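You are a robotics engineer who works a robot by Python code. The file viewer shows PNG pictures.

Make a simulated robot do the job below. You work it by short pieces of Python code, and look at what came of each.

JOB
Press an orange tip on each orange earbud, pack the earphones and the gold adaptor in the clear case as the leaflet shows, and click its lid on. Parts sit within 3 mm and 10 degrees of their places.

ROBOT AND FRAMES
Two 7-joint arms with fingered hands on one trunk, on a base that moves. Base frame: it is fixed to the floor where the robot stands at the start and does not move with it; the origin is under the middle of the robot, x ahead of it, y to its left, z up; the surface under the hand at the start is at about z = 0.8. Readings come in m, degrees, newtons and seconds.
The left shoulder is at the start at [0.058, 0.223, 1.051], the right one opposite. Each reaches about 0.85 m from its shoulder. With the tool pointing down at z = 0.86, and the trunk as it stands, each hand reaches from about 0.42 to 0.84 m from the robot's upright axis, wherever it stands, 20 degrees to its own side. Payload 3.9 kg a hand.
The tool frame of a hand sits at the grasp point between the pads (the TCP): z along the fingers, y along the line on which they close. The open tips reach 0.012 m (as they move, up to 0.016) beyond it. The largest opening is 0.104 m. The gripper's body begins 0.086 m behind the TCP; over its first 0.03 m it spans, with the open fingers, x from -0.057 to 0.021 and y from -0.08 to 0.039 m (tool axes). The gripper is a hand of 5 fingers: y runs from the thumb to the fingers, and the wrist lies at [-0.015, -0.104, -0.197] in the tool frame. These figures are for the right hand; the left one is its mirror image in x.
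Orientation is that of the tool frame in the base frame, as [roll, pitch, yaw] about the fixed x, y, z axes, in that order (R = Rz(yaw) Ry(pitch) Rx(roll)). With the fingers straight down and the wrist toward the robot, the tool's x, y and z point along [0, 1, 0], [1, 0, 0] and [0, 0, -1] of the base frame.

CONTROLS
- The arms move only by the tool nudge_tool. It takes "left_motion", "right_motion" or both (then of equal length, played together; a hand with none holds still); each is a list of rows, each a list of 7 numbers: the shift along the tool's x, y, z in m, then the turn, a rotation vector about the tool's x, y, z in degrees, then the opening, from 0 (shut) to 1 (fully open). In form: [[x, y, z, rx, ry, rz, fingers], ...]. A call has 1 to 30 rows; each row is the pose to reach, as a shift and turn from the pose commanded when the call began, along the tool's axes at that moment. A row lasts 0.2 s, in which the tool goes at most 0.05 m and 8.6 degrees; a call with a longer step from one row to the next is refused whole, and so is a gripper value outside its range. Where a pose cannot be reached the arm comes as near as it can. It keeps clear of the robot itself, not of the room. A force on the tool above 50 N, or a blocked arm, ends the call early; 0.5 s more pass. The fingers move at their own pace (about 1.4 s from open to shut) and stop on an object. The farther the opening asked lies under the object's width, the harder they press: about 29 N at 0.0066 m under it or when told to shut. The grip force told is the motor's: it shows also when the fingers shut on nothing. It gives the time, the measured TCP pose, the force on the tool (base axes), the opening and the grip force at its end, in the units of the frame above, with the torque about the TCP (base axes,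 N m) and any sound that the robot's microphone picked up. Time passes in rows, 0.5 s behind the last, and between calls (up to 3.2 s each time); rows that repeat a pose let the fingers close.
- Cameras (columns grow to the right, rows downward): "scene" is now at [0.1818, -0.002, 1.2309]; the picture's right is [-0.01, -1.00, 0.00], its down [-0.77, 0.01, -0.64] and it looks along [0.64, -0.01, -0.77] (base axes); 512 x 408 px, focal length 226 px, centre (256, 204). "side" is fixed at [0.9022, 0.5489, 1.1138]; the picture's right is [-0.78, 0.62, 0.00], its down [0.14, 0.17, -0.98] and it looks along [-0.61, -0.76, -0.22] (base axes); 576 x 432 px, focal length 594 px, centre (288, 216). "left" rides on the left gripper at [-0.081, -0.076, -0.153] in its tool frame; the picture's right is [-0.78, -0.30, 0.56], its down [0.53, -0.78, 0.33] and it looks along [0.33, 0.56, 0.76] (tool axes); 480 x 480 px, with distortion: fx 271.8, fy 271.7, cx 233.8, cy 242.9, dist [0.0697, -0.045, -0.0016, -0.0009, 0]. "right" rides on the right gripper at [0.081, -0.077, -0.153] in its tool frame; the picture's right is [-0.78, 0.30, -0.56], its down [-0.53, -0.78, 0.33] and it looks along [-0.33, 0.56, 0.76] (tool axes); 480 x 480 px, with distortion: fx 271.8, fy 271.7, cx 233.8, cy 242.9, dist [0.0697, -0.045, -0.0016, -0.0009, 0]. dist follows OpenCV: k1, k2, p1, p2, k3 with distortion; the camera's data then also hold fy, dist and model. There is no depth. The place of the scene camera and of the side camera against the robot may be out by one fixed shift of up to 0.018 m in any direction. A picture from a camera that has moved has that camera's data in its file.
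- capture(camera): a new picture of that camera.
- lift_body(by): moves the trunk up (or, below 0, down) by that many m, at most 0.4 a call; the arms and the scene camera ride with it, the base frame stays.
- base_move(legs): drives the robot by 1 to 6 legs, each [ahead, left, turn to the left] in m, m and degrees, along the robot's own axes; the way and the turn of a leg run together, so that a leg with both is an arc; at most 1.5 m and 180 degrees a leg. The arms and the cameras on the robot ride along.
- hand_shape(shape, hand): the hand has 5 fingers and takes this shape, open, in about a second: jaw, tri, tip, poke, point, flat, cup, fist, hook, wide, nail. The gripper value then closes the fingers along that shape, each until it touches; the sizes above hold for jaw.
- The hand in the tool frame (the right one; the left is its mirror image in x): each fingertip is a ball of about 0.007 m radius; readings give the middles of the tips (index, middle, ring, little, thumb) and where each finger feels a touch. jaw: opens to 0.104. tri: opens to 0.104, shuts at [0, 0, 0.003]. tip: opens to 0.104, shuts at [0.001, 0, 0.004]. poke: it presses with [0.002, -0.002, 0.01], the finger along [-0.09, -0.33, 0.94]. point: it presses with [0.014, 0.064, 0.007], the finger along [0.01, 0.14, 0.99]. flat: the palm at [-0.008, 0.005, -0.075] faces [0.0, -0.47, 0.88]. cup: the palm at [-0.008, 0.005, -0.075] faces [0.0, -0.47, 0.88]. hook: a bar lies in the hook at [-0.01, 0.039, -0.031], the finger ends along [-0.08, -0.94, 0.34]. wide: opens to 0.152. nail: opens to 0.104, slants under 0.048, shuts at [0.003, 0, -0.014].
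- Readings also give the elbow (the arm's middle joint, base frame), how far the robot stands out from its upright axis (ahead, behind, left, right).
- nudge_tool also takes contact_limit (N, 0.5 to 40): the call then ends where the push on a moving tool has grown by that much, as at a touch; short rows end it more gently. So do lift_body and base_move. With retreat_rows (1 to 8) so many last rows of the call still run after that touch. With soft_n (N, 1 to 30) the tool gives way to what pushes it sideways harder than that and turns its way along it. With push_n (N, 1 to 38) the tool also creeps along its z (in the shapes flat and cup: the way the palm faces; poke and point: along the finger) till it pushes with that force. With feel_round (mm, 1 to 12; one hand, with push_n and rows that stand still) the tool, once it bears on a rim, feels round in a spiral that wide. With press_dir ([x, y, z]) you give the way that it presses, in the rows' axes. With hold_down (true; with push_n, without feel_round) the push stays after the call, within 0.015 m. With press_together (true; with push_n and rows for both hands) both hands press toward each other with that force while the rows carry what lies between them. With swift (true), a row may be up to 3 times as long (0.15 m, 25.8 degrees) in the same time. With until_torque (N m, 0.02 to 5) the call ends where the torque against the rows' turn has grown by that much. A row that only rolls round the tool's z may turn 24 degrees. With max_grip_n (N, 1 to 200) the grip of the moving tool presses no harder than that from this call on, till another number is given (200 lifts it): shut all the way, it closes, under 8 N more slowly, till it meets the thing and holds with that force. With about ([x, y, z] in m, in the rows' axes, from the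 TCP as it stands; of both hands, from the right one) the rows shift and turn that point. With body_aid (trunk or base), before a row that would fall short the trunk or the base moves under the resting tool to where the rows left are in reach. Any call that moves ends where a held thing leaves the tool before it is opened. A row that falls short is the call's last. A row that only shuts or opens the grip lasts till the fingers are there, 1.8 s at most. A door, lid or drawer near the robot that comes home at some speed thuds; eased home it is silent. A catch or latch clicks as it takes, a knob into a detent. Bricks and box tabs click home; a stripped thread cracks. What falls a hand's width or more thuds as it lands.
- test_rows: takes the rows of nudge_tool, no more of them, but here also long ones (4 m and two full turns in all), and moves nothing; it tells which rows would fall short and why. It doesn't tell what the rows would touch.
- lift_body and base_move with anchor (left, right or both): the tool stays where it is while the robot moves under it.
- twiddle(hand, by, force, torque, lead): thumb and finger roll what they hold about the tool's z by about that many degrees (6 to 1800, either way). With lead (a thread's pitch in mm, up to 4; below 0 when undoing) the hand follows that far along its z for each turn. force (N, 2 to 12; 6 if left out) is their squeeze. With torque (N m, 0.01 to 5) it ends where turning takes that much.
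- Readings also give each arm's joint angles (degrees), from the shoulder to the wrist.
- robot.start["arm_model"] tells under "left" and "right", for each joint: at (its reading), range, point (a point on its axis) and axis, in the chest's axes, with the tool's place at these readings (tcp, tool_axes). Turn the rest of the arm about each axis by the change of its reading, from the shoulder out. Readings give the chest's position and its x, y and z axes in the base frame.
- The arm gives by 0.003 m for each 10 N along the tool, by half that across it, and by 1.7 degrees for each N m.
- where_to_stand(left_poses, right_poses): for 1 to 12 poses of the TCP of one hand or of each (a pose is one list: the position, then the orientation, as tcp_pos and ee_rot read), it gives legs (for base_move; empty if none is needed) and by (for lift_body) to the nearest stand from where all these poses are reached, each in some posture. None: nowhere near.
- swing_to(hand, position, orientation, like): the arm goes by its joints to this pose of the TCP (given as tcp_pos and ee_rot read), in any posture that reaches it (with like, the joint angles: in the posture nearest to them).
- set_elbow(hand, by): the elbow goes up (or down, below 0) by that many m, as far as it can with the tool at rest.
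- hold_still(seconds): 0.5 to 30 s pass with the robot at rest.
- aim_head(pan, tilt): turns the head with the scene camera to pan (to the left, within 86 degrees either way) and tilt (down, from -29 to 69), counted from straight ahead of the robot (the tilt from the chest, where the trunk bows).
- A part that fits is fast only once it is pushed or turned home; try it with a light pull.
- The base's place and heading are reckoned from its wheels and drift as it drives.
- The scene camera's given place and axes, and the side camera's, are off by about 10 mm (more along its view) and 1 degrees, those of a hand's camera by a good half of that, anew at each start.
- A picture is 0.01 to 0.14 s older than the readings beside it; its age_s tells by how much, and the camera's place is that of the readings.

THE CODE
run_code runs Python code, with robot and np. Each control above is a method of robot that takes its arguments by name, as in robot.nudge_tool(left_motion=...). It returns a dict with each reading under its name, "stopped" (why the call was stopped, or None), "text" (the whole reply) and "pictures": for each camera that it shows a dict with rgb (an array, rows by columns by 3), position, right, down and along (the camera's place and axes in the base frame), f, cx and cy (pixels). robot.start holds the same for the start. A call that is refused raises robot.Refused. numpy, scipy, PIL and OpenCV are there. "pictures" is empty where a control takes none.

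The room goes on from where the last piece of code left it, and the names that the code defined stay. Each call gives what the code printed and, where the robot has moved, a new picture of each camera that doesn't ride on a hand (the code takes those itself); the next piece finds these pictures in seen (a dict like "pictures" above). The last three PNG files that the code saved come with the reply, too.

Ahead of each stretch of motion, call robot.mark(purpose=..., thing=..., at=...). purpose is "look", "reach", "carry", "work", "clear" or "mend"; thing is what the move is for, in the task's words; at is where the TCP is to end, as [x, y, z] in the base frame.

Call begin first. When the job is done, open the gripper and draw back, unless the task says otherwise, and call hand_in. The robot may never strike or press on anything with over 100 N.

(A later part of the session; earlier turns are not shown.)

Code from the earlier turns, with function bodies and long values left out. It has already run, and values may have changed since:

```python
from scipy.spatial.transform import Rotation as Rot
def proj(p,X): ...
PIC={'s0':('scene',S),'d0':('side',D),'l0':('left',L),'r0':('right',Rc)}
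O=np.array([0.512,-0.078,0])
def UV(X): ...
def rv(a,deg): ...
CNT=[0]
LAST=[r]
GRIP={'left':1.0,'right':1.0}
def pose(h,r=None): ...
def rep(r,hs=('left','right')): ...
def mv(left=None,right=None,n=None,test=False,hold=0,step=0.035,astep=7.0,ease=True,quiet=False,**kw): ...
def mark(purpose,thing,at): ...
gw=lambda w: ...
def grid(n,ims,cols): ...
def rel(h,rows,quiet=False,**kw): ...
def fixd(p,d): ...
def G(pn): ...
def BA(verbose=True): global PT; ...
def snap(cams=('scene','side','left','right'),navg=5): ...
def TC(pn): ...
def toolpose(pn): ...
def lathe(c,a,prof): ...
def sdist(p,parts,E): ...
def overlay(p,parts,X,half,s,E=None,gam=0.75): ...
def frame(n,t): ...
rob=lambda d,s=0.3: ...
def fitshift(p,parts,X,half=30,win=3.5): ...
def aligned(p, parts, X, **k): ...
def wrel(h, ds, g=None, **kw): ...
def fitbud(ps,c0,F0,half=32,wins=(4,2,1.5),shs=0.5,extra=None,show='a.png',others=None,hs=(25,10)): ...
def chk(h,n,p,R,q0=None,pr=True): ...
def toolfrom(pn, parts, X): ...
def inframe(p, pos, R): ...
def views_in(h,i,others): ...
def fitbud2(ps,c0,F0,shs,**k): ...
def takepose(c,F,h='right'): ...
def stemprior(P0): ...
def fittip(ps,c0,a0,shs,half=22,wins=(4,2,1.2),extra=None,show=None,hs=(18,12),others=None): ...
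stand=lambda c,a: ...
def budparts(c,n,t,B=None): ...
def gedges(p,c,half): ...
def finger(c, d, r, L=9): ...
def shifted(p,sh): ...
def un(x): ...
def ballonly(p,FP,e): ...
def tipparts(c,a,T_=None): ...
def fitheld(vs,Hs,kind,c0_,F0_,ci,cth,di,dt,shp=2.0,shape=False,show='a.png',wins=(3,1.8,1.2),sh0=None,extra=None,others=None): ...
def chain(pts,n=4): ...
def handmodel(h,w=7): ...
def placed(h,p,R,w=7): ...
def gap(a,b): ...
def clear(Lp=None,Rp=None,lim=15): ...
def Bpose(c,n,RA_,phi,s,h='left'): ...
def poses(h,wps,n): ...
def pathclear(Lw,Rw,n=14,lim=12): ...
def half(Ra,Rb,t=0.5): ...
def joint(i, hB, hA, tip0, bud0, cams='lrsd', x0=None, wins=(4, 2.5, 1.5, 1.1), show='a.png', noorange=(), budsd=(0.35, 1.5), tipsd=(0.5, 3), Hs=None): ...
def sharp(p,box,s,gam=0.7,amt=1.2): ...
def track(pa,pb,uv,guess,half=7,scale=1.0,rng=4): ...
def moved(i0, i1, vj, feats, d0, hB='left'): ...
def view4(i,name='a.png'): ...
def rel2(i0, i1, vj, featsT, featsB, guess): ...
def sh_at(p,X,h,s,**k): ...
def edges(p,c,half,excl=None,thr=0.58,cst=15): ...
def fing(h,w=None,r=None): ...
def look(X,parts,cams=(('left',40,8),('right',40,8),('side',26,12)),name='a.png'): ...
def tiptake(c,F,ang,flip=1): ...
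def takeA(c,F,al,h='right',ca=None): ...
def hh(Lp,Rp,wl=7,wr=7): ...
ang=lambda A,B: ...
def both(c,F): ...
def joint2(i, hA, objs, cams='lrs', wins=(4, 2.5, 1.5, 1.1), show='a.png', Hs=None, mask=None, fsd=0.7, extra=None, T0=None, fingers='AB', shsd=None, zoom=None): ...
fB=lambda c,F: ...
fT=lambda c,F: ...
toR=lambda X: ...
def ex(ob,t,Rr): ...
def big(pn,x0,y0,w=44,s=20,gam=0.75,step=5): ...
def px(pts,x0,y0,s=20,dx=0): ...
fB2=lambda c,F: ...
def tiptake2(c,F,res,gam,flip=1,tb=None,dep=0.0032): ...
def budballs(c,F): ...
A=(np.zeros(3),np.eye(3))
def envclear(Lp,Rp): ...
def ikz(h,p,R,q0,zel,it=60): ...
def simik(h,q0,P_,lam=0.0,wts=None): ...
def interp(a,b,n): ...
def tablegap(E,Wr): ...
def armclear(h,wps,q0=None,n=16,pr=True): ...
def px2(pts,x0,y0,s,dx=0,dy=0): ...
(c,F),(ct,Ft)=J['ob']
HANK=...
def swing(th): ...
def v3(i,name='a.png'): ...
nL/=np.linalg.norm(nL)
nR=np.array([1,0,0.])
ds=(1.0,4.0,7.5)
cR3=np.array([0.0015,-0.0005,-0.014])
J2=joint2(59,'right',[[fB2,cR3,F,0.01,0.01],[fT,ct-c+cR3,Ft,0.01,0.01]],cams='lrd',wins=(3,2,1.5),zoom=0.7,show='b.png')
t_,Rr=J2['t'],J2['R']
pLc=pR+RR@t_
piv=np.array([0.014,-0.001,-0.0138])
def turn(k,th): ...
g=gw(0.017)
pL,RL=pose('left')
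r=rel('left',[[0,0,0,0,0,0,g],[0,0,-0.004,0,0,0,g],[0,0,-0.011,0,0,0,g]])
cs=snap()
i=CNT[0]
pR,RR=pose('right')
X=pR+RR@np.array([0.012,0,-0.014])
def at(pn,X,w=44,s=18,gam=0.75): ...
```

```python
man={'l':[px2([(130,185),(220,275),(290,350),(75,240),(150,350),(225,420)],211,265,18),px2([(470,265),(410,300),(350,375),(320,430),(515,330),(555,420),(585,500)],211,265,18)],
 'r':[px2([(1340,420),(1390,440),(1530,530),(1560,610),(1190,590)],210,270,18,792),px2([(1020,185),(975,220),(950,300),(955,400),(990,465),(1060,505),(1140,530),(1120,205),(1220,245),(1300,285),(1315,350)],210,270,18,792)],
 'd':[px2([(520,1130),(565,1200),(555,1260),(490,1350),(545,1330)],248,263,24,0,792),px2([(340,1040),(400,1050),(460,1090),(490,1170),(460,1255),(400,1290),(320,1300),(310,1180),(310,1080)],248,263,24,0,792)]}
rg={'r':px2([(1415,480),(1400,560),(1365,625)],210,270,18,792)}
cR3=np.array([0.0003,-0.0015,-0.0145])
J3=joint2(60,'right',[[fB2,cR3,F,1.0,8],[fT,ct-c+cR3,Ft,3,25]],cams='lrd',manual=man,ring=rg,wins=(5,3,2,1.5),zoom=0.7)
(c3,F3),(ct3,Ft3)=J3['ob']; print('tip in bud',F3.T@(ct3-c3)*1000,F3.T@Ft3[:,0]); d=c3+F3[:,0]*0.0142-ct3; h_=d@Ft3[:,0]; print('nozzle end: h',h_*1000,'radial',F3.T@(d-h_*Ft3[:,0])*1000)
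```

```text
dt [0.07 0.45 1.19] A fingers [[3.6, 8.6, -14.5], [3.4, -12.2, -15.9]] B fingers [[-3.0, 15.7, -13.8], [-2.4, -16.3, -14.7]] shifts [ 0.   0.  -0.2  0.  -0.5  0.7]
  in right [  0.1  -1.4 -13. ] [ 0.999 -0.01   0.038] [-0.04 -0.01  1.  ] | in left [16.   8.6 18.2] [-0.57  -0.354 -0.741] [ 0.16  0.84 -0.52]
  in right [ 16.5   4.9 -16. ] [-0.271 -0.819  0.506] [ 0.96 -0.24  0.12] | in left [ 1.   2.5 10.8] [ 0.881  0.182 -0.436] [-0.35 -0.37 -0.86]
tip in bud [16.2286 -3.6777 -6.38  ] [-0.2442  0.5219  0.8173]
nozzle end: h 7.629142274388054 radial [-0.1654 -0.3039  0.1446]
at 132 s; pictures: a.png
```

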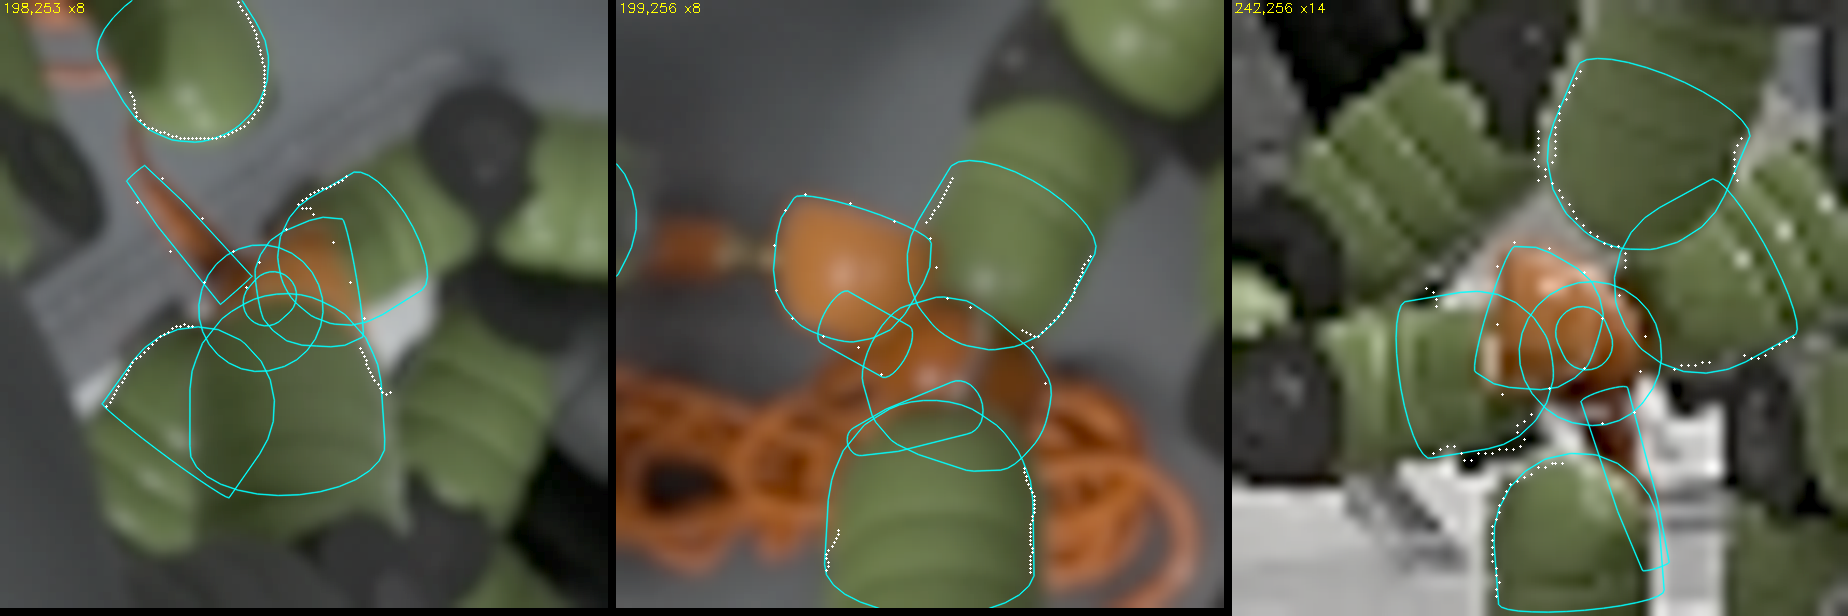

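```python
man2={k:[v[0],np.vstack([v[1]]*3)] for k,v in man.items()}
J3=joint2(60,'right',[[fB2,c3,F3,1.0,8],[fT,ct3,Ft3,3,40]],cams='lrd',manual=man2,ring=rg,wins=(10,10,6),zoom=0.55)
(c3,F3),(ct3,Ft3)=J3['ob']; print('tip in bud',F3.T@(ct3-c3)*1000,F3.T@Ft3[:,0]); d=c3+F3[:,0]*0.0142-ct3; h_=d@Ft3[:,0]; print('nozzle end: h',h_*1000,'radial',F3.T@(d-h_*Ft3[:,0])*1000)
_hm=handmodel
def handmodel2(h,w=7):
    G_=_hm(h,w); o=(w-7)/2; sg=-1 if h=='left' else 1
    G_['inail']=np.array([[sg*(3+x),9+o+y,-7.6,0.9] for x in (-3.5,0,3.5) for y in (-3.6,-1,2,5)])/1000
    G_['tnail']=np.array([[sg*(2.5+x),-12.5-o-y,-8.2,0.9] for x in (-4,0,4) for y in (-3.9,-1,2,5)])/1000
    return G_
def placed(h,p,R,w=7): return {k:np.c_[p+v[:,:3]@R.T,v[:,3]] for k,v in handmodel2(h,w).items()}
def deep(ang_,gam,hh_=0.0025,hook=0.001):
    a=Ft3[:,0]; n=F3[:,0]; y=np.cross(a,n); y/=np.linalg.norm(y); y=rv(a,gam)@y; m=np.cross(y,a); m*=np.sign(m@n)
    res=np.radians(105-ang_); z=-(a*np.cos(res)+m*np.sin(res)); R=np.array([np.cross(y,z),y,z]).T
    return ct3+a*hh_-m*hook-R@np.array([-0.003,-0.0018,-0.0143]),R
for an in (25,40,55,70):
    for gam in (-25,-15,-5,5):
        B=deep(an,gam); M=placed('left',*B,7)
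        print(an,gam,[(float(a),b) for a,b in hh(B,A,7,6)],'bud',[round(float(gap(M[k],budballs(c3,F3))),1) for k in ('index','thumb','inail','tnail')],'turn %d'%ang(J3['R'],B[1]))
```

```text
dt [0.67 0.56 1.13] A fingers [[3.5, 8.8, -14.4], [2.8, -12.5, -15.6]] B fingers [[-3.1, 15.6, -13.8], [-2.3, -16.3, -14.8]] shifts [ 0.1 -0.  -0.3  0.  -0.5  0.8]
  in right [ -0.1  -1.4 -12.9] [0.998 0.049 0.049] [-0.05  0.01  1.  ] | in left [16.5  9.  18.6] [-0.614 -0.32  -0.721] [ 0.15  0.85 -0.51]
  in right [ 16.3   5.  -15.8] [-0.259 -0.843  0.471] [ 0.97 -0.23  0.11] | in left [ 1.5  3.  11.1] [ 0.889  0.138 -0.436] [-0.36 -0.37 -0.85]
tip in bud [16.5295 -3.6278 -5.6087] [-0.2761  0.4747  0.8357]
nozzle end: h 7.052656569891037 radial [-0.3822  0.2797 -0.2851]
25 -25 [(-0.1, 'Lthumb-Rthumb'), (0.4, 'Ltnail-Rindex'), (1.6, 'Lthumb-Rindex')] bud [4.6, -0.1, 5.9, -1.4] turn 44
25 -15 [(0.6, 'Linail-Rinail'), (0.8, 'Lthumb-Rthumb'), (1.1, 'Linail-Rindex')] bud [3.9, 1.1, 4.5, -0.1] turn 35
25 -5 [(-0.7, 'Linail-Rindex'), (-0.3, 'Linail-Rinail'), (0.5, 'Lindex-Rindex')] bud [3.1, 2.1, 3.0, 1.4] turn 27
25 5 [(-2.4, 'Linail-Rindex'), (-1.2, 'Lindex-Rinail'), (-1.2, 'Lindex-Rindex')] bud [2.2, 2.8, 1.5, 2.9] turn 21
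40 -25 [(-2.3, 'Lthumb-Rthumb'), (-0.1, 'Ltnail-Rindex'), (1.4, 'Lthumb-Rindex')] bud [4.6, -0.3, 6.8, -0.0] turn 42
40 -15 [(0.5, 'Lthumb-Rthumb'), (0.6, 'Linail-Rindex'), (0.7, 'Linail-Rinail')] bud [3.9, 0.8, 5.5, 1.0] turn 33
40 -5 [(-1.3, 'Linail-Rindex'), (-0.1, 'Linail-Rinail'), (0.5, 'Lindex-Rindex')] bud [3.2, 1.9, 4.1, 2.3] turn 23
40 5 [(-3.0, 'Linail-Rindex'), (-1.2, 'Lindex-Rinail'), (-1.2, 'Lindex-Rindex')] bud [2.3, 2.6, 2.8, 3.7] turn 14
55 -25 [(-8.8, 'Lthumb-Rthumb'), (-0.7, 'Ltnail-Rindex'), (1.2, 'Lthumb-Rindex')] bud [4.7, -0.6, 8.0, 1.7] turn 45
55 -15 [(-2.6, 'Lthumb-Rthumb'), (0.6, 'Linail-Rindex'), (1.2, 'Ltnail-Rindex')] bud [4.0, 0.6, 6.8, 2.6] turn 36
55 -5 [(-1.3, 'Linail-Rindex'), (-0.0, 'Linail-Rinail'), (0.6, 'Lindex-Rindex')] bud [3.2, 1.7, 5.5, 3.6] turn 28
55 5 [(-3.1, 'Linail-Rindex'), (-1.2, 'Lindex-Rindex'), (-1.1, 'Lindex-Rinail')] bud [2.4, 2.5, 4.4, 4.9] turn 20
70 -25 [(-14.7, 'Lthumb-Rthumb'), (-0.3, 'Ltnail-Rindex'), (1.0, 'Lthumb-Rindex')] bud [4.7, -0.9, 9.2, 3.7] turn 52
70 -15 [(-8.4, 'Lthumb-Rthumb'), (0.8, 'Lcurl-Rtnail'), (1.0, 'Linail-Rindex')] bud [4.0, 0.3, 8.2, 4.4] turn 45
70 -5 [(-2.9, 'Lthumb-Rthumb'), (-0.7, 'Linail-Rindex'), (0.1, 'Lcurl-Rtnail')] bud [3.2, 1.5, 7.1, 5.3] turn 38
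70 5 [(-2.2, 'Linail-Rindex'), (-1.1, 'Lindex-Rindex'), (-1.0, 'Linail-Rinail')] bud [2.4, 2.3, 6.1, 6.4] turn 33
at 132 s; pictures: a.png
```

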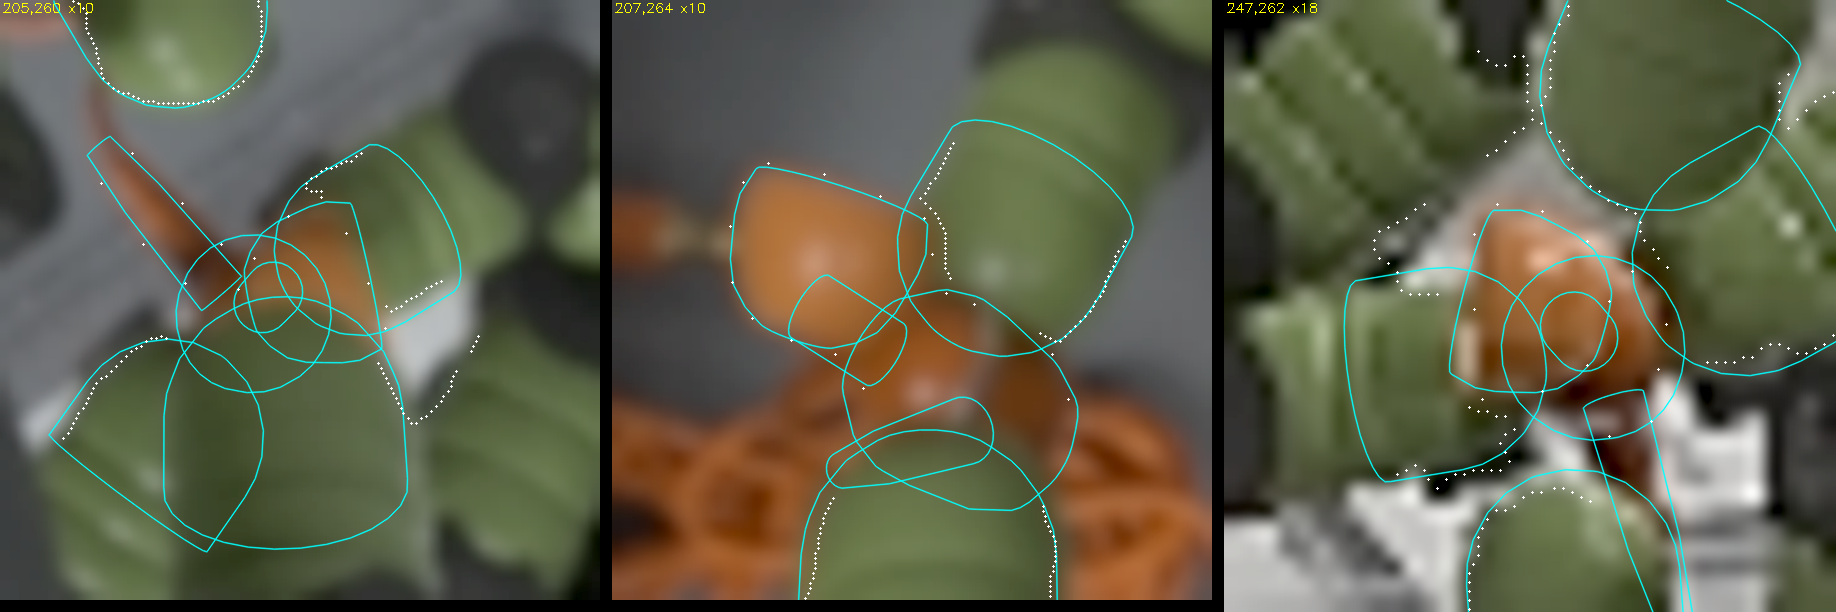

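```python
B=deep(35,-15,0.0022,0.0007); print([(float(a),b) for a,b in hh(B,A,7,6)],[(float(a),b) for a,b in hh(B,A,15,6)])
pR,RR=pose('right'); pL,RL=pose('left'); t_,Rr=J3['t'],J3['R']; off=pL-(pR+RR@t_)   # reading offset between the hands
Rd=(RR@B[1])@RL.T; print('turn axis uvz',UV(Rot.from_matrix(Rd).as_rotvec()+O)*57.3)
Xc=pR+RR@np.array([0.008,0,-0.014]); opts={}
for sh in (0,0.3,0.6,1.0):
    Rq=Rot.from_rotvec(-sh*Rot.from_matrix(Rd).as_rotvec()).as_matrix(); RA_=Rq@RR; pA=Xc+Rq@(pR-Xc)
    pB=pA+RA_@B[0]+off; RB_=RA_@B[1]; M=placed('left',pB,RB_,15)
    print(sh,'env',round(envclear((pB,RB_),(pA,RA_))),'hank',round(min(gap(v,HANK) for v in M.values())),'zB',np.round(UV(RB_[:,2]+O),2),'yB',np.round(UV(RB_[:,1]+O),2),'zA',np.round(UV(RA_[:,2]+O),2))
    armclear('left',[(pB,RB_,0)]); armclear('right',[(pA,RA_,0)]); opts[sh]=(pA,RA_,pB,RB_)
```

```text
[(0.8, 'Linail-Rinail'), (0.9, 'Linail-Rindex'), (1.0, 'Lthumb-Rthumb')] [(1.7, 'Lthumb-Rthumb'), (3.1, 'Linail-Rinail'), (4.2, 'Linail-Rindex')]
turn axis uvz [13.0314 30.8159  0.4643]
0 env 29 hank 18 zB [ 0.82  0.3  -0.48] yB [-0.57  0.38 -0.73] zA [-0.58 -0.11 -0.81]
left forearm-table min 69 (row 0) end 89 | margin min 16 end 16 | elbow z end 0.841 [ 55.  18. -35. 112.  51. -98. 124.]
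right forearm-table min 98 (row 1) end 98 | margin min 21 end 21 | elbow z end 0.960 [  80.   28.  -71.  119. -135.   94.  -51.]
0.3 env 25 hank 12 zB [ 0.89  0.27 -0.36] yB [-0.44  0.32 -0.84] zA [-0.44 -0.16 -0.88]
left forearm-table min 68 (row 0) end 82 | margin min 18 end 18 | elbow z end 0.831 [ 53.  17. -30. 109.  58. -97. 124.]
right forearm-table min 98 (row 0) end 115 | margin min 14 end 14 | elbow z end 0.977 [  84.   23.  -71.  113. -127.  101.  -54.]
0.6 env 21 hank 8 zB [ 0.94  0.25 -0.23] yB [-0.3   0.26 -0.92] zA [-0.3  -0.22 -0.93]
left forearm-table min 68 (row 0) end 74 | margin min 18 end 19 | elbow z end 0.821 [ 50.  16. -26. 105.  64. -96. 123.]
right forearm-table min 99 (row 0) end 131 | margin min 7 end 7 | elbow z end 0.993 [  88.   18.  -72.  105. -120.  108.  -58.]
1.0 env 16 hank 5 zB [ 0.97  0.23 -0.05] yB [-0.09  0.18 -0.98] zA [-0.09 -0.31 -0.95]
left forearm-table min 59 (row 15) end 59 | margin min 18 end 20 | elbow z end 0.808 [ 47.  14. -21. 100.  72. -95. 123.]
right forearm-table min 100 (row 0) end 149 | margin min 0 end 0 | elbow z end 1.011 [  91.   12.  -74.   93. -113.  116.  -63.]
at 132 s; pictures: none, as the robot has not moved
```

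```python
pA,RA_,pB,RB_=opts[0]
Lw=[(pB-RB_[:,2]*0.02,half(RL,RB_,0.75),gw(0.017)),(pB-RB_[:,2]*0.009,RB_,gw(0.016))]
print([min(hh((p-off,R),(pR,RR),16,6))[0] for p,R in poses('left',Lw,8)])
mark('mend','orange tip',pB)
r=mv(left=Lw,step=0.012,contact_limit=2.5)
cs=snap(); i=CNT[0]; v3(i)
J4=joint2(i,'right',[[fB2,c3,F3,0.01,0.01],[fT,ct3,Ft3,0.01,0.01]],cams='lrd',wins=(3,2,1.5),zoom=0.7,show='b.png')
print('to go (left tool):',(B[0]-J4['t'])@J4['R']*1000,np.degrees(Rot.from_matrix(J4['R'].T@B[1]).as_rotvec()))
```

```text
[np.float64(20.7), np.float64(20.5), np.float64(19.4), np.float64(16.9), np.float64(14.4), np.float64(10.2), np.float64(6.1), np.float64(4.0)]
stopped: None | clock 133.8 | {'right_touch': [[0.003, 0.0031, -0.0136], None, None, None, [0.0028, -0.0063, -0.0151]], "left joints allow a turn about the tool's z of": [80.0, -60.0], 'stops so far': 1}
left uvz [-67.9164 -38.3847 878.1   ] rot [-123.4, 28.7, 161.6] F [-0.3, 0.0, 0.5] T [0.01, 0.0, 0.02] w 0.0173 gf 0.0 idx [-0.0031, 0.0156, -0.0136] th [-0.0025, -0.0162, -0.0147] q [55.0, 18.5, -33.9, 112.8, 51.9, -99.2, 123.2]
snap 61
dt [0.38 0.02 1.86] A fingers [[4.1, 8.7, -13.9], [2.7, -12.3, -15.3]] B fingers [[-3.3, 16.1, -13.6], [-2.2, -16.3, -14.7]] shifts [ 0.   0.  -0.1 -0.1 -0.2  0.4]
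  in right [ -0.1  -1.4 -12.9] [0.998 0.049 0.049] [-0.05  0.01  1.  ] | in left [10.9 -4.6  4.1] [-0.573  0.251 -0.78 ] [ 0.48  0.87 -0.07]
  in right [ 16.3   5.  -15.8] [-0.259 -0.843  0.471] [ 0.97 -0.23  0.11] | in left [-4.1 -1.3 -5.1] [ 0.941 -0.002 -0.338] [-0.33  0.18 -0.93]
to go (left tool): [1.1673 0.519  9.1729] [ 0.0576 -0.2522 -0.1421]
at 134 s; pictures: scene, side, a.png, b.png
```

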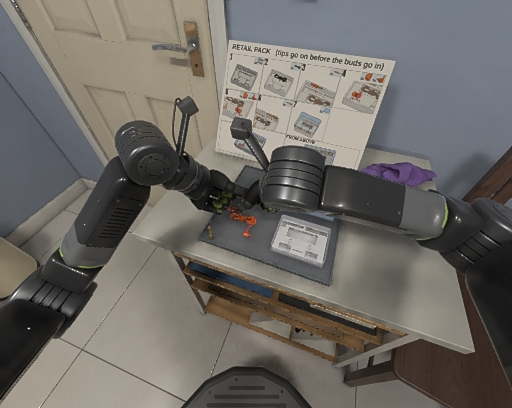

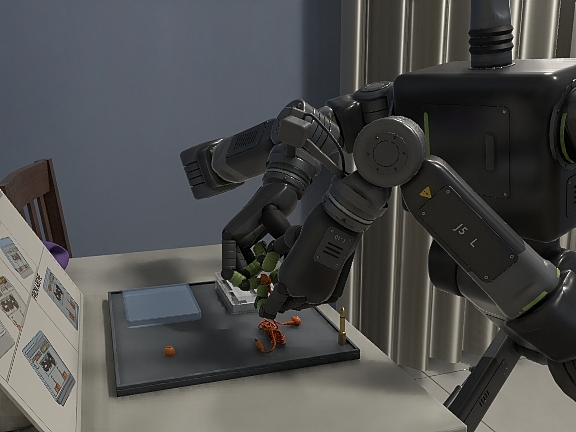

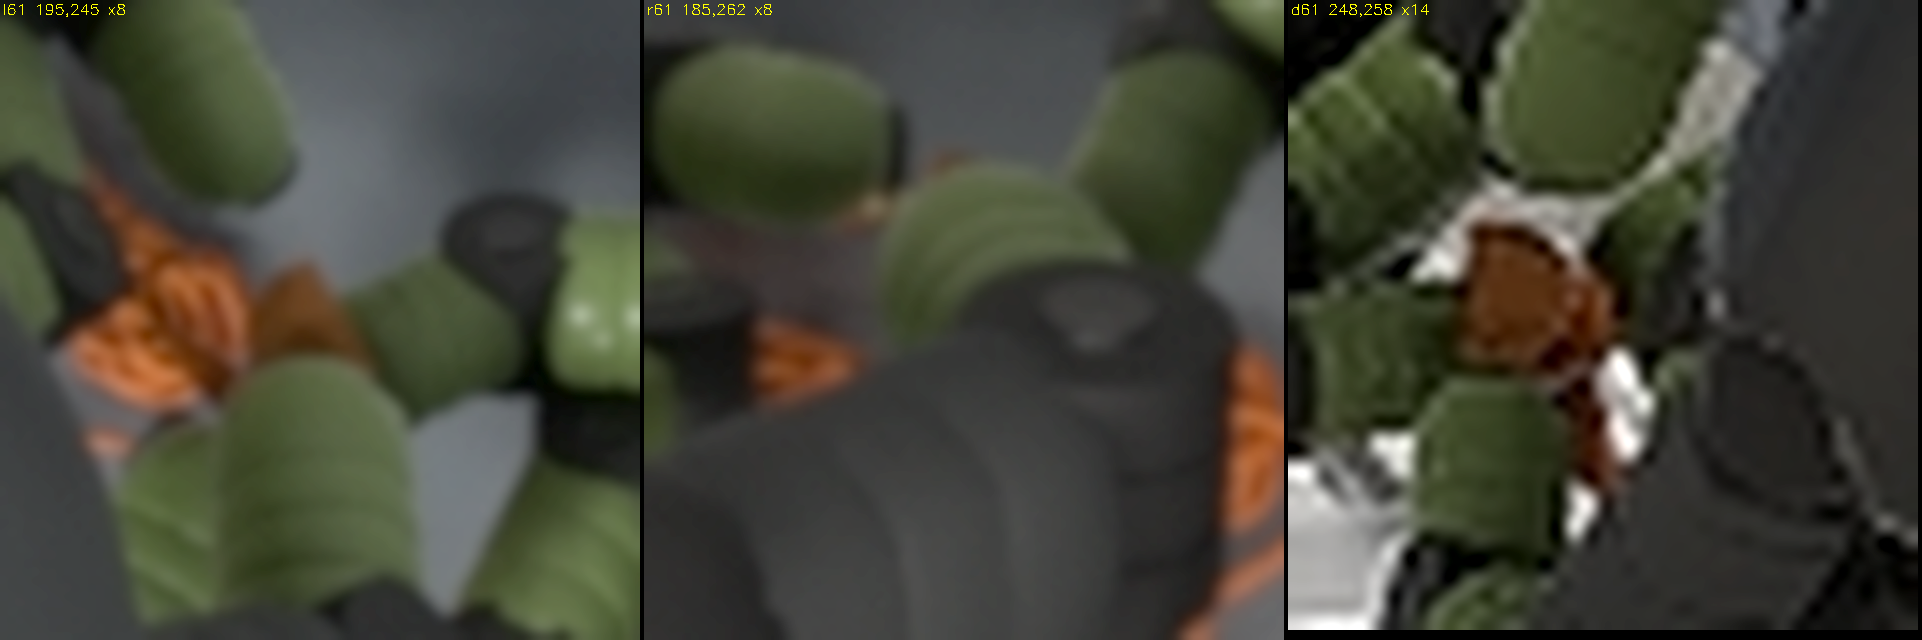

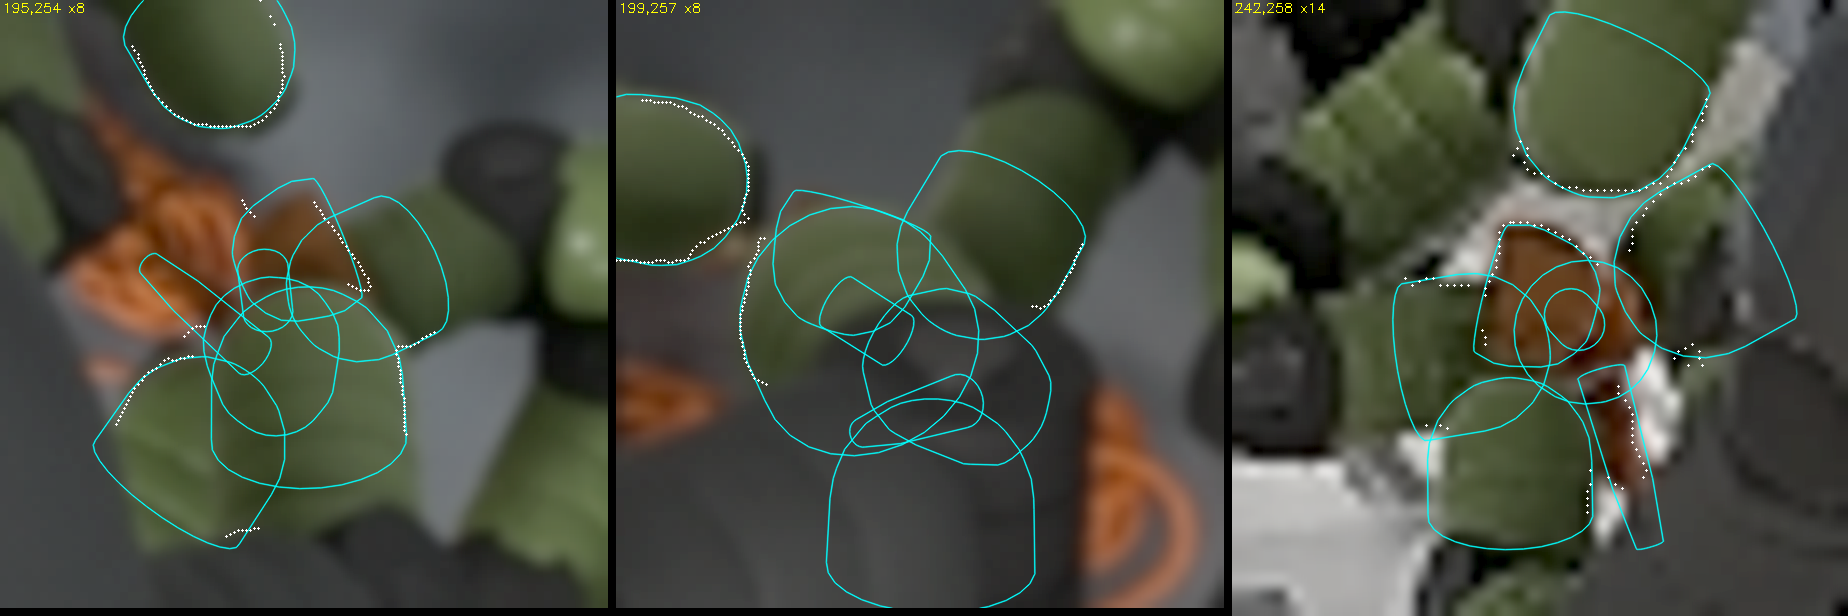

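```python
d=np.array([0.001,0.0002,0.0092]); g=GRIP['left']
r=rel('left',[[*(d*[1,1,0.35]),0,0,0,g],[*(d*[1,1,0.7]),0,0,0,g],[*d,0,0,0,g]],contact_limit=3.0)
if not r['stopped']: r=rel('left',[[0,0,0,0,0,0,0]]*2,max_grip_n=8)
cs=snap(); i=CNT[0]; v3(i)
J4=joint2(i,'right',[[fB2,c3,F3,0.01,0.01],[fT,ct3,Ft3,0.01,0.01]],cams='lrd',wins=(3,2,1.5),zoom=0.7,show='b.png')
print('to go (left tool):',(B[0]-J4['t'])@J4['R']*1000)
```

```text
stopped: None | clock 134.9 | {'right_touch': [[0.0035, 0.0037, -0.0137], None, None, None, [0.0031, -0.0064, -0.0152]], "left joints allow a turn about the tool's z of": [90.0, -60.0], 'stops so far': 1}
left uvz [-59.9483 -37.4049 872.1   ] rot [-123.5, 28.8, 161.6] F [-0.3, 0.5, -0.1] T [0.01, 0.01, 0.02] w 0.0173 gf 0.1 idx [-0.0031, 0.0156, -0.0136] th [-0.0025, -0.0162, -0.0147] q [54.5, 17.8, -34.8, 112.6, 50.8, -98.6, 123.6]
stopped: None | clock 136.4 | {'left_mean force': [-0.43, 0.08, 0.73], 'left_touch': [[-0.0038, 0.0037, -0.0138], None, None, None, [-0.0021, -0.0082, -0.013]], 'right_mean force': [0.17, 0.13, 0.09], 'right_touch': [[0.0024, 0.004, -0.014], None, None, None, [0.0027, -0.007, -0.0147]], "left joints allow a turn about the tool's z of": [90.0, -60.0], 'stops so far': 1}
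left uvz [-59.8194 -37.4631 872.    ] rot [-123.4, 28.7, 161.6] F [-0.5, -0.1, 0.0] T [-0.02, 0.02, 0.03] w 0.0066 gf 4.0 idx [-0.0044, 0.0085, -0.0126] th [-0.0026, -0.014, -0.0149] q [54.5, 17.8, -34.9, 112.6, 50.8, -98.6, 123.6]
snap 62
dt [-0.22 -0.87  1.66] A fingers [[4.4, 8.7, -13.7], [3.0, -12.6, -15.0]] B fingers [[-3.8, 8.5, -12.8], [-2.5, -14.1, -14.8]] shifts [ 0.1 -0.1 -0.7 -0.1  0.1 -0.4]
  in right [ -0.1  -1.4 -12.9] [0.998 0.049 0.049] [-0.05  0.01  1.  ] | in left [ 7.8 -5.3 -5.8] [-0.572  0.25  -0.781] [ 0.48  0.88 -0.07]
  in right [ 16.3   5.  -15.8] [-0.259 -0.843  0.471] [ 0.97 -0.23  0.11] | in left [ -7.1  -2.  -15. ] [ 0.942  0.    -0.336] [-0.33  0.18 -0.93]
to go (left tool): [-1.9157 -0.2337 -0.7321]
at 136 s; pictures: scene, side, a.png, b.png
```

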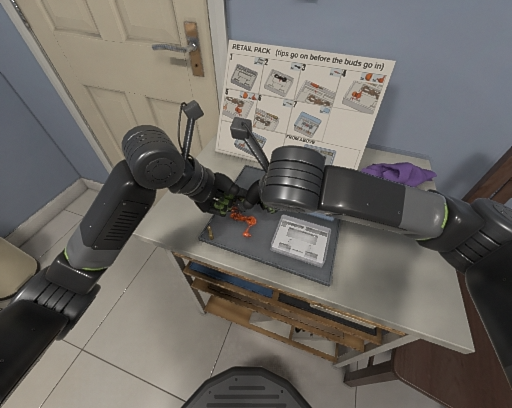

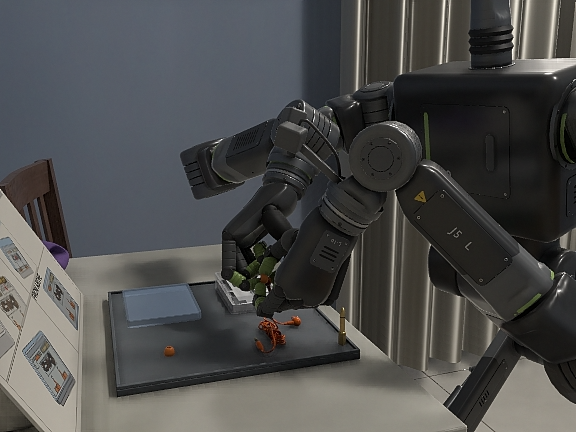

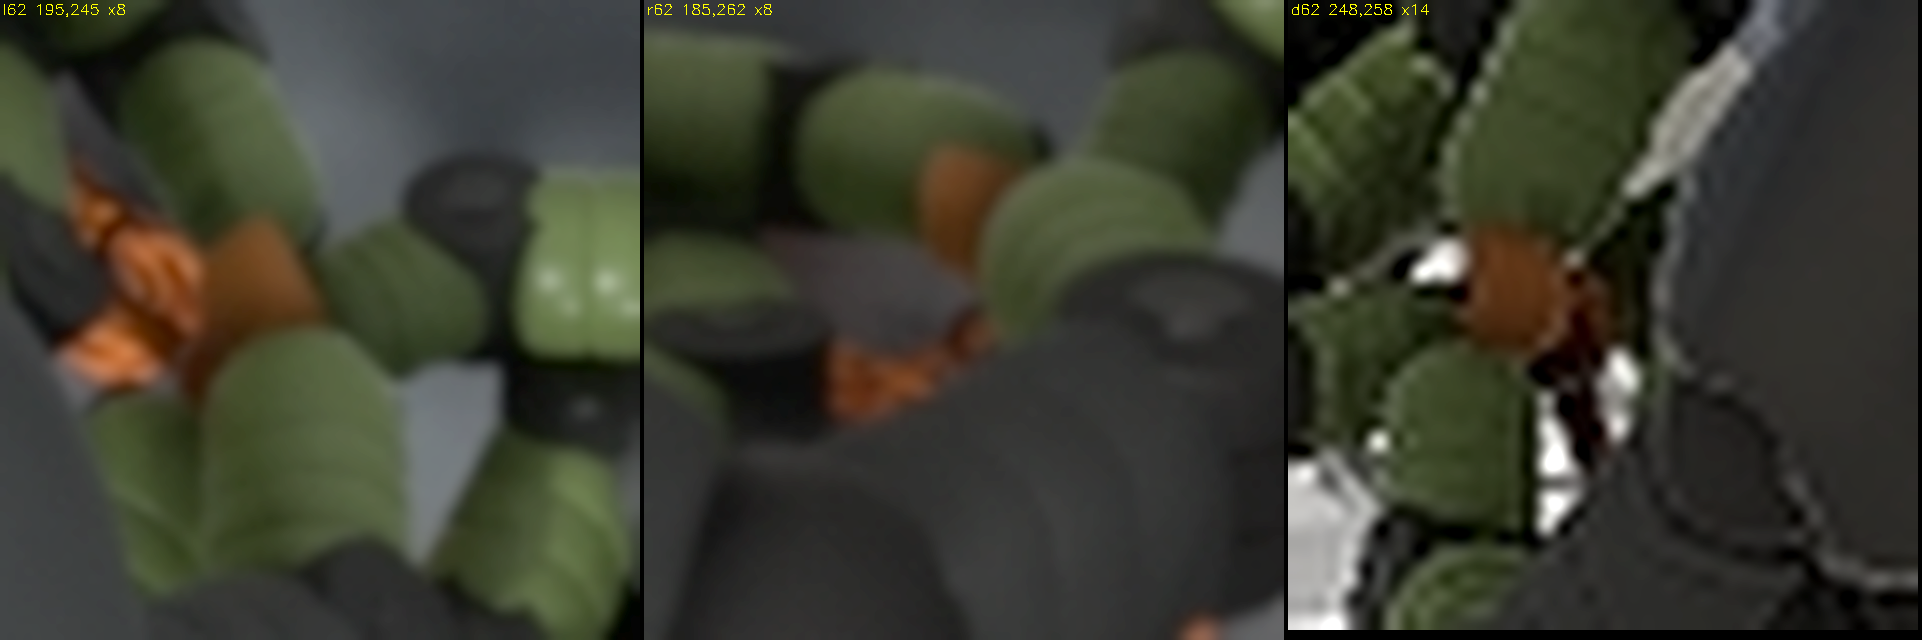

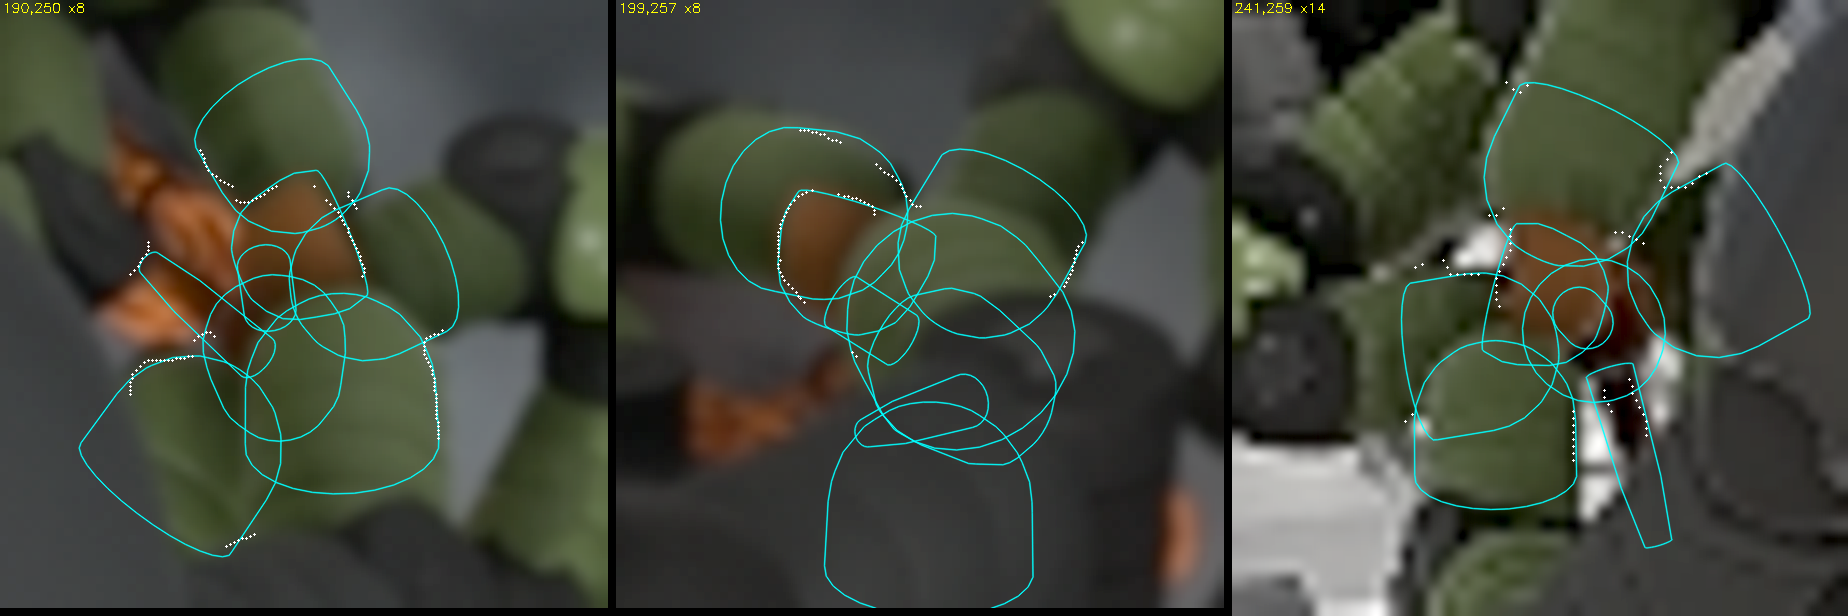

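```python
dR=np.array([0.975,0.22,-0.04]); dR/=np.linalg.norm(dR); dL=J4['R'].T@dR; print(dL)
pL,RL=pose('left'); mark('mend','orange tip',pL+RL@dL*0.011)
def apart(ds,**kw):
    r=robot.nudge_tool(left_motion=[[float(v) for v in (*(dL*d/1000),0,0,0,0)] for d in ds],right_motion=[[float(v) for v in (*(-dR*d/1000),0,0,0,0)] for d in ds],**kw); LAST[0]=r; rep(r); return r
r=apart((0,2,5,8,11),max_grip_n=29)
Fp=np.linalg.norm(np.array(r['left_wrist_force'])-r['right_wrist_force'])/2; print('pull',Fp)
if Fp<4: r=apart((0,),max_grip_n=8)
cs=snap(); i=CNT[0]; v3(i)
```

```text
[-0.7178  0.2417 -0.6529]
stopped: stopped in row 5 (left hand): the held thing left the tool; the commanded pose is now the measured one | clock 138.0 | {'right_touch': [[0.0035, 0.0052, -0.0137], None, None, None, [0.003, -0.0064, -0.0146]], "left joints allow a turn about the tool's z of": [80.0, -60.0], "right joints allow a turn about the tool's z of": [260.0, -190.0], 'stops so far': 1, 'stopped in row 5 (left hand)': 'the held thing left the tool; the commanded pose is now the measured one'}
left uvz [-64.6656 -32.5596 876.7   ] rot [-123.4, 28.7, 161.6] F [0.4, 0.3, 1.6] T [0.0, 0.07, -0.01] w 0.0 gf 27.9 idx [-0.0039, 0.0035, -0.0142] th [-0.0022, -0.0064, -0.0152] q [55.3, 17.9, -34.2, 111.6, 51.4, -98.7, 122.8]
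right uvz [-63.7368 -52.8405 859.3   ] rot [-161.5, -31.5, 46.9] F [-0.5, -0.8, -0.2] T [-0.01, 0.02, 0.01] w 0.0055 gf 29.1 idx [0.0044, 0.0076, -0.0145] th [0.0016, -0.0113, -0.0152] q [79.9, 27.9, -71.3, 120.7, -135.3, 94.2, -49.8]
pull 1.1467344941179716
stopped: None | clock 138.8 | {'left_mean force': [0.79, 0.53, 1.17], 'right_mean force': [-0.69, -0.17, -0.15], 'right_touch': [[0.0074, 0.0043, -0.0139], None, None, None, [0.003, -0.0052, -0.0151]], "left joints allow a turn about the tool's z of": [80.0, -60.0], "right joints allow a turn about the tool's z of": [260.0, -190.0], 'stops so far': 1}
left uvz [-64.5367 -32.6178 876.6   ] rot [-123.4, 28.6, 161.5] F [0.3, -0.8, 0.5] T [-0.04, -0.04, -0.03] w 0.0 gf 9.6 idx [-0.0078, 0.0017, -0.0142] th [-0.0028, -0.0051, -0.0148] q [55.3, 17.9, -34.3, 111.6, 51.5, -98.8, 122.8]
right uvz [-64.3084 -53.591  859.2   ] rot [-161.5, -31.5, 46.8] F [-1.1, -0.3, 0.5] T [0.0, -0.02, -0.03] w 0.0049 gf 9.8 idx [0.0087, 0.0078, -0.013] th [0.0018, -0.0103, -0.0151] q [79.8, 28.0, -71.2, 120.7, -135.3, 94.2, -49.8]
snap 63
at 139 s; pictures: scene, side, a.png
```

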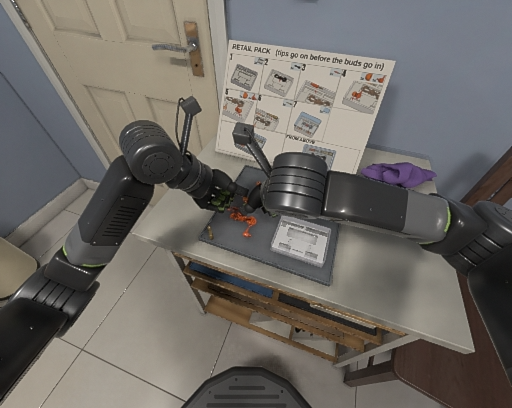

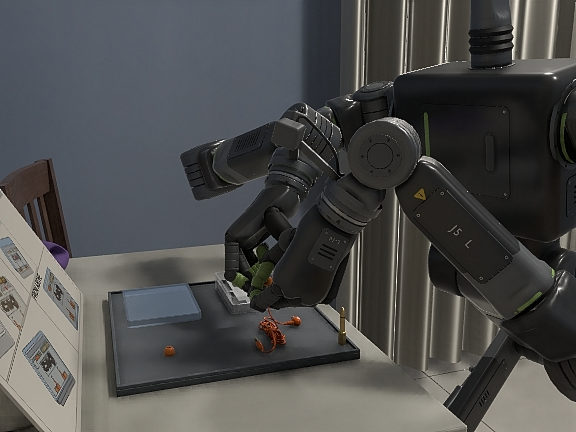

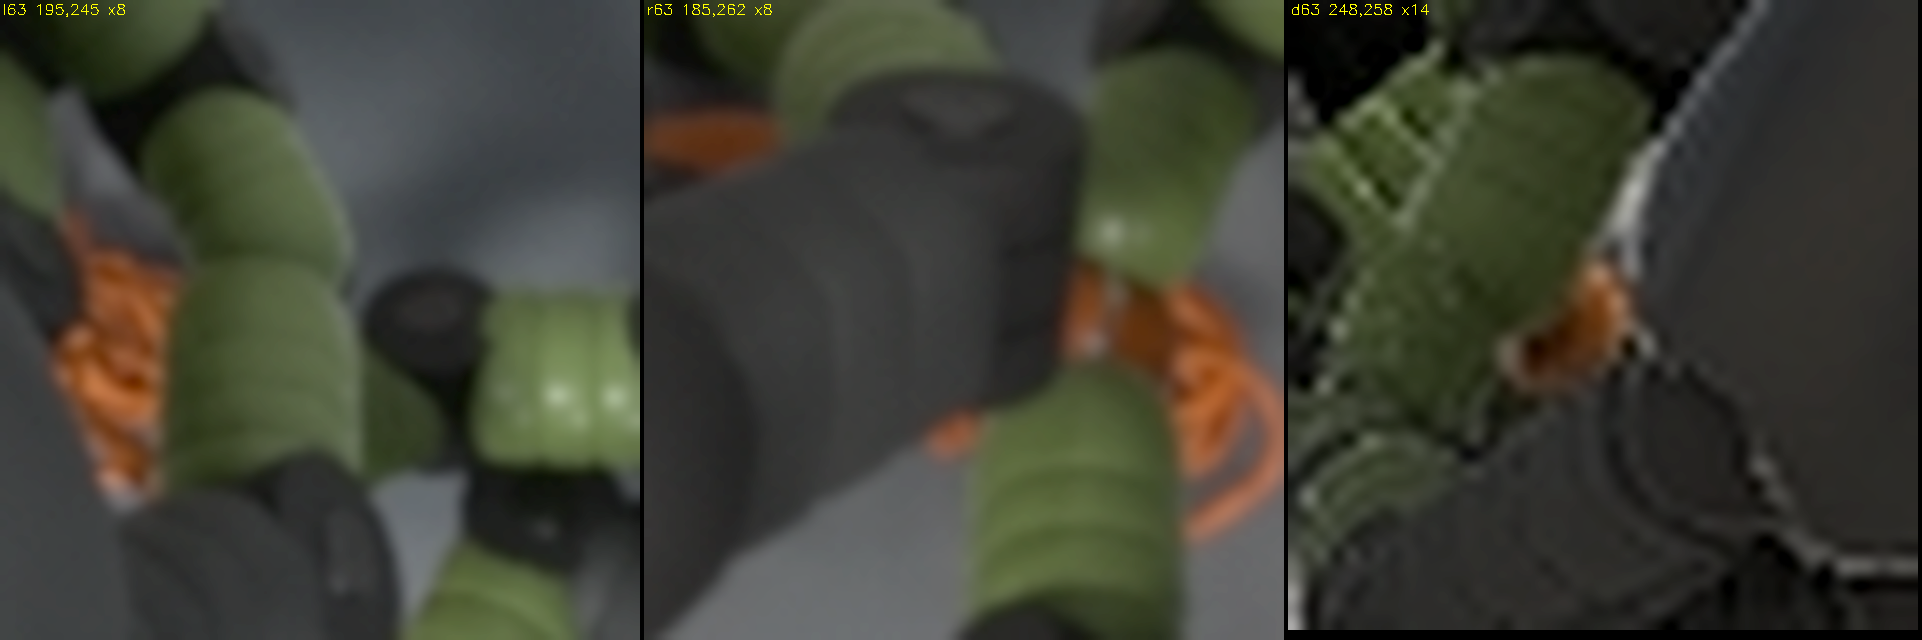

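```python
pR,RR=pose('right'); X=pR+RR@np.array([0.012,0,-0.014])
grid('a.png',[at('l63',X,88,9),at('r63',X,88,9),at('d63',X,33,24,0.85),at('s63',X,33,24)],2)
grid('b.png',[PIC['l63'][1]['rgb'],PIC['r63'][1]['rgb']],2); print(LAST[0]['text'][-600:])
```

```text
_touch: [[0.0074, 0.0043, -0.0139], -, -, -, [0.003, -0.0052, -0.0151]]
right_joint angles: [79.8, 28.0, -71.2, 120.7, -135.3, 94.2, -49.8]
right_elbow: [0.3407, -0.3625, 0.9609]
left joints allow a turn about the tool's z of: [80.0, -60.0]
right joints allow a turn about the tool's z of: [260.0, -190.0]
trunk travel left (down, up): [-0.176, 0.215]
robot x, y, heading: [-0.0, 0.0014, -0.2]
stands out: [0.55, 0.423, 0.385, 0.43]
chest position: [0.0198, -0.0006, 1.058]
chest axes: [[0.986, 0.0, -0.1666], [0.0, 1.0, 0.0001], [0.1666, -0.0001, 0.986]]
head pan, tilt: [-0.6, 40.6]
stops so far: 1
at 139 s; pictures: a.png, b.png
```

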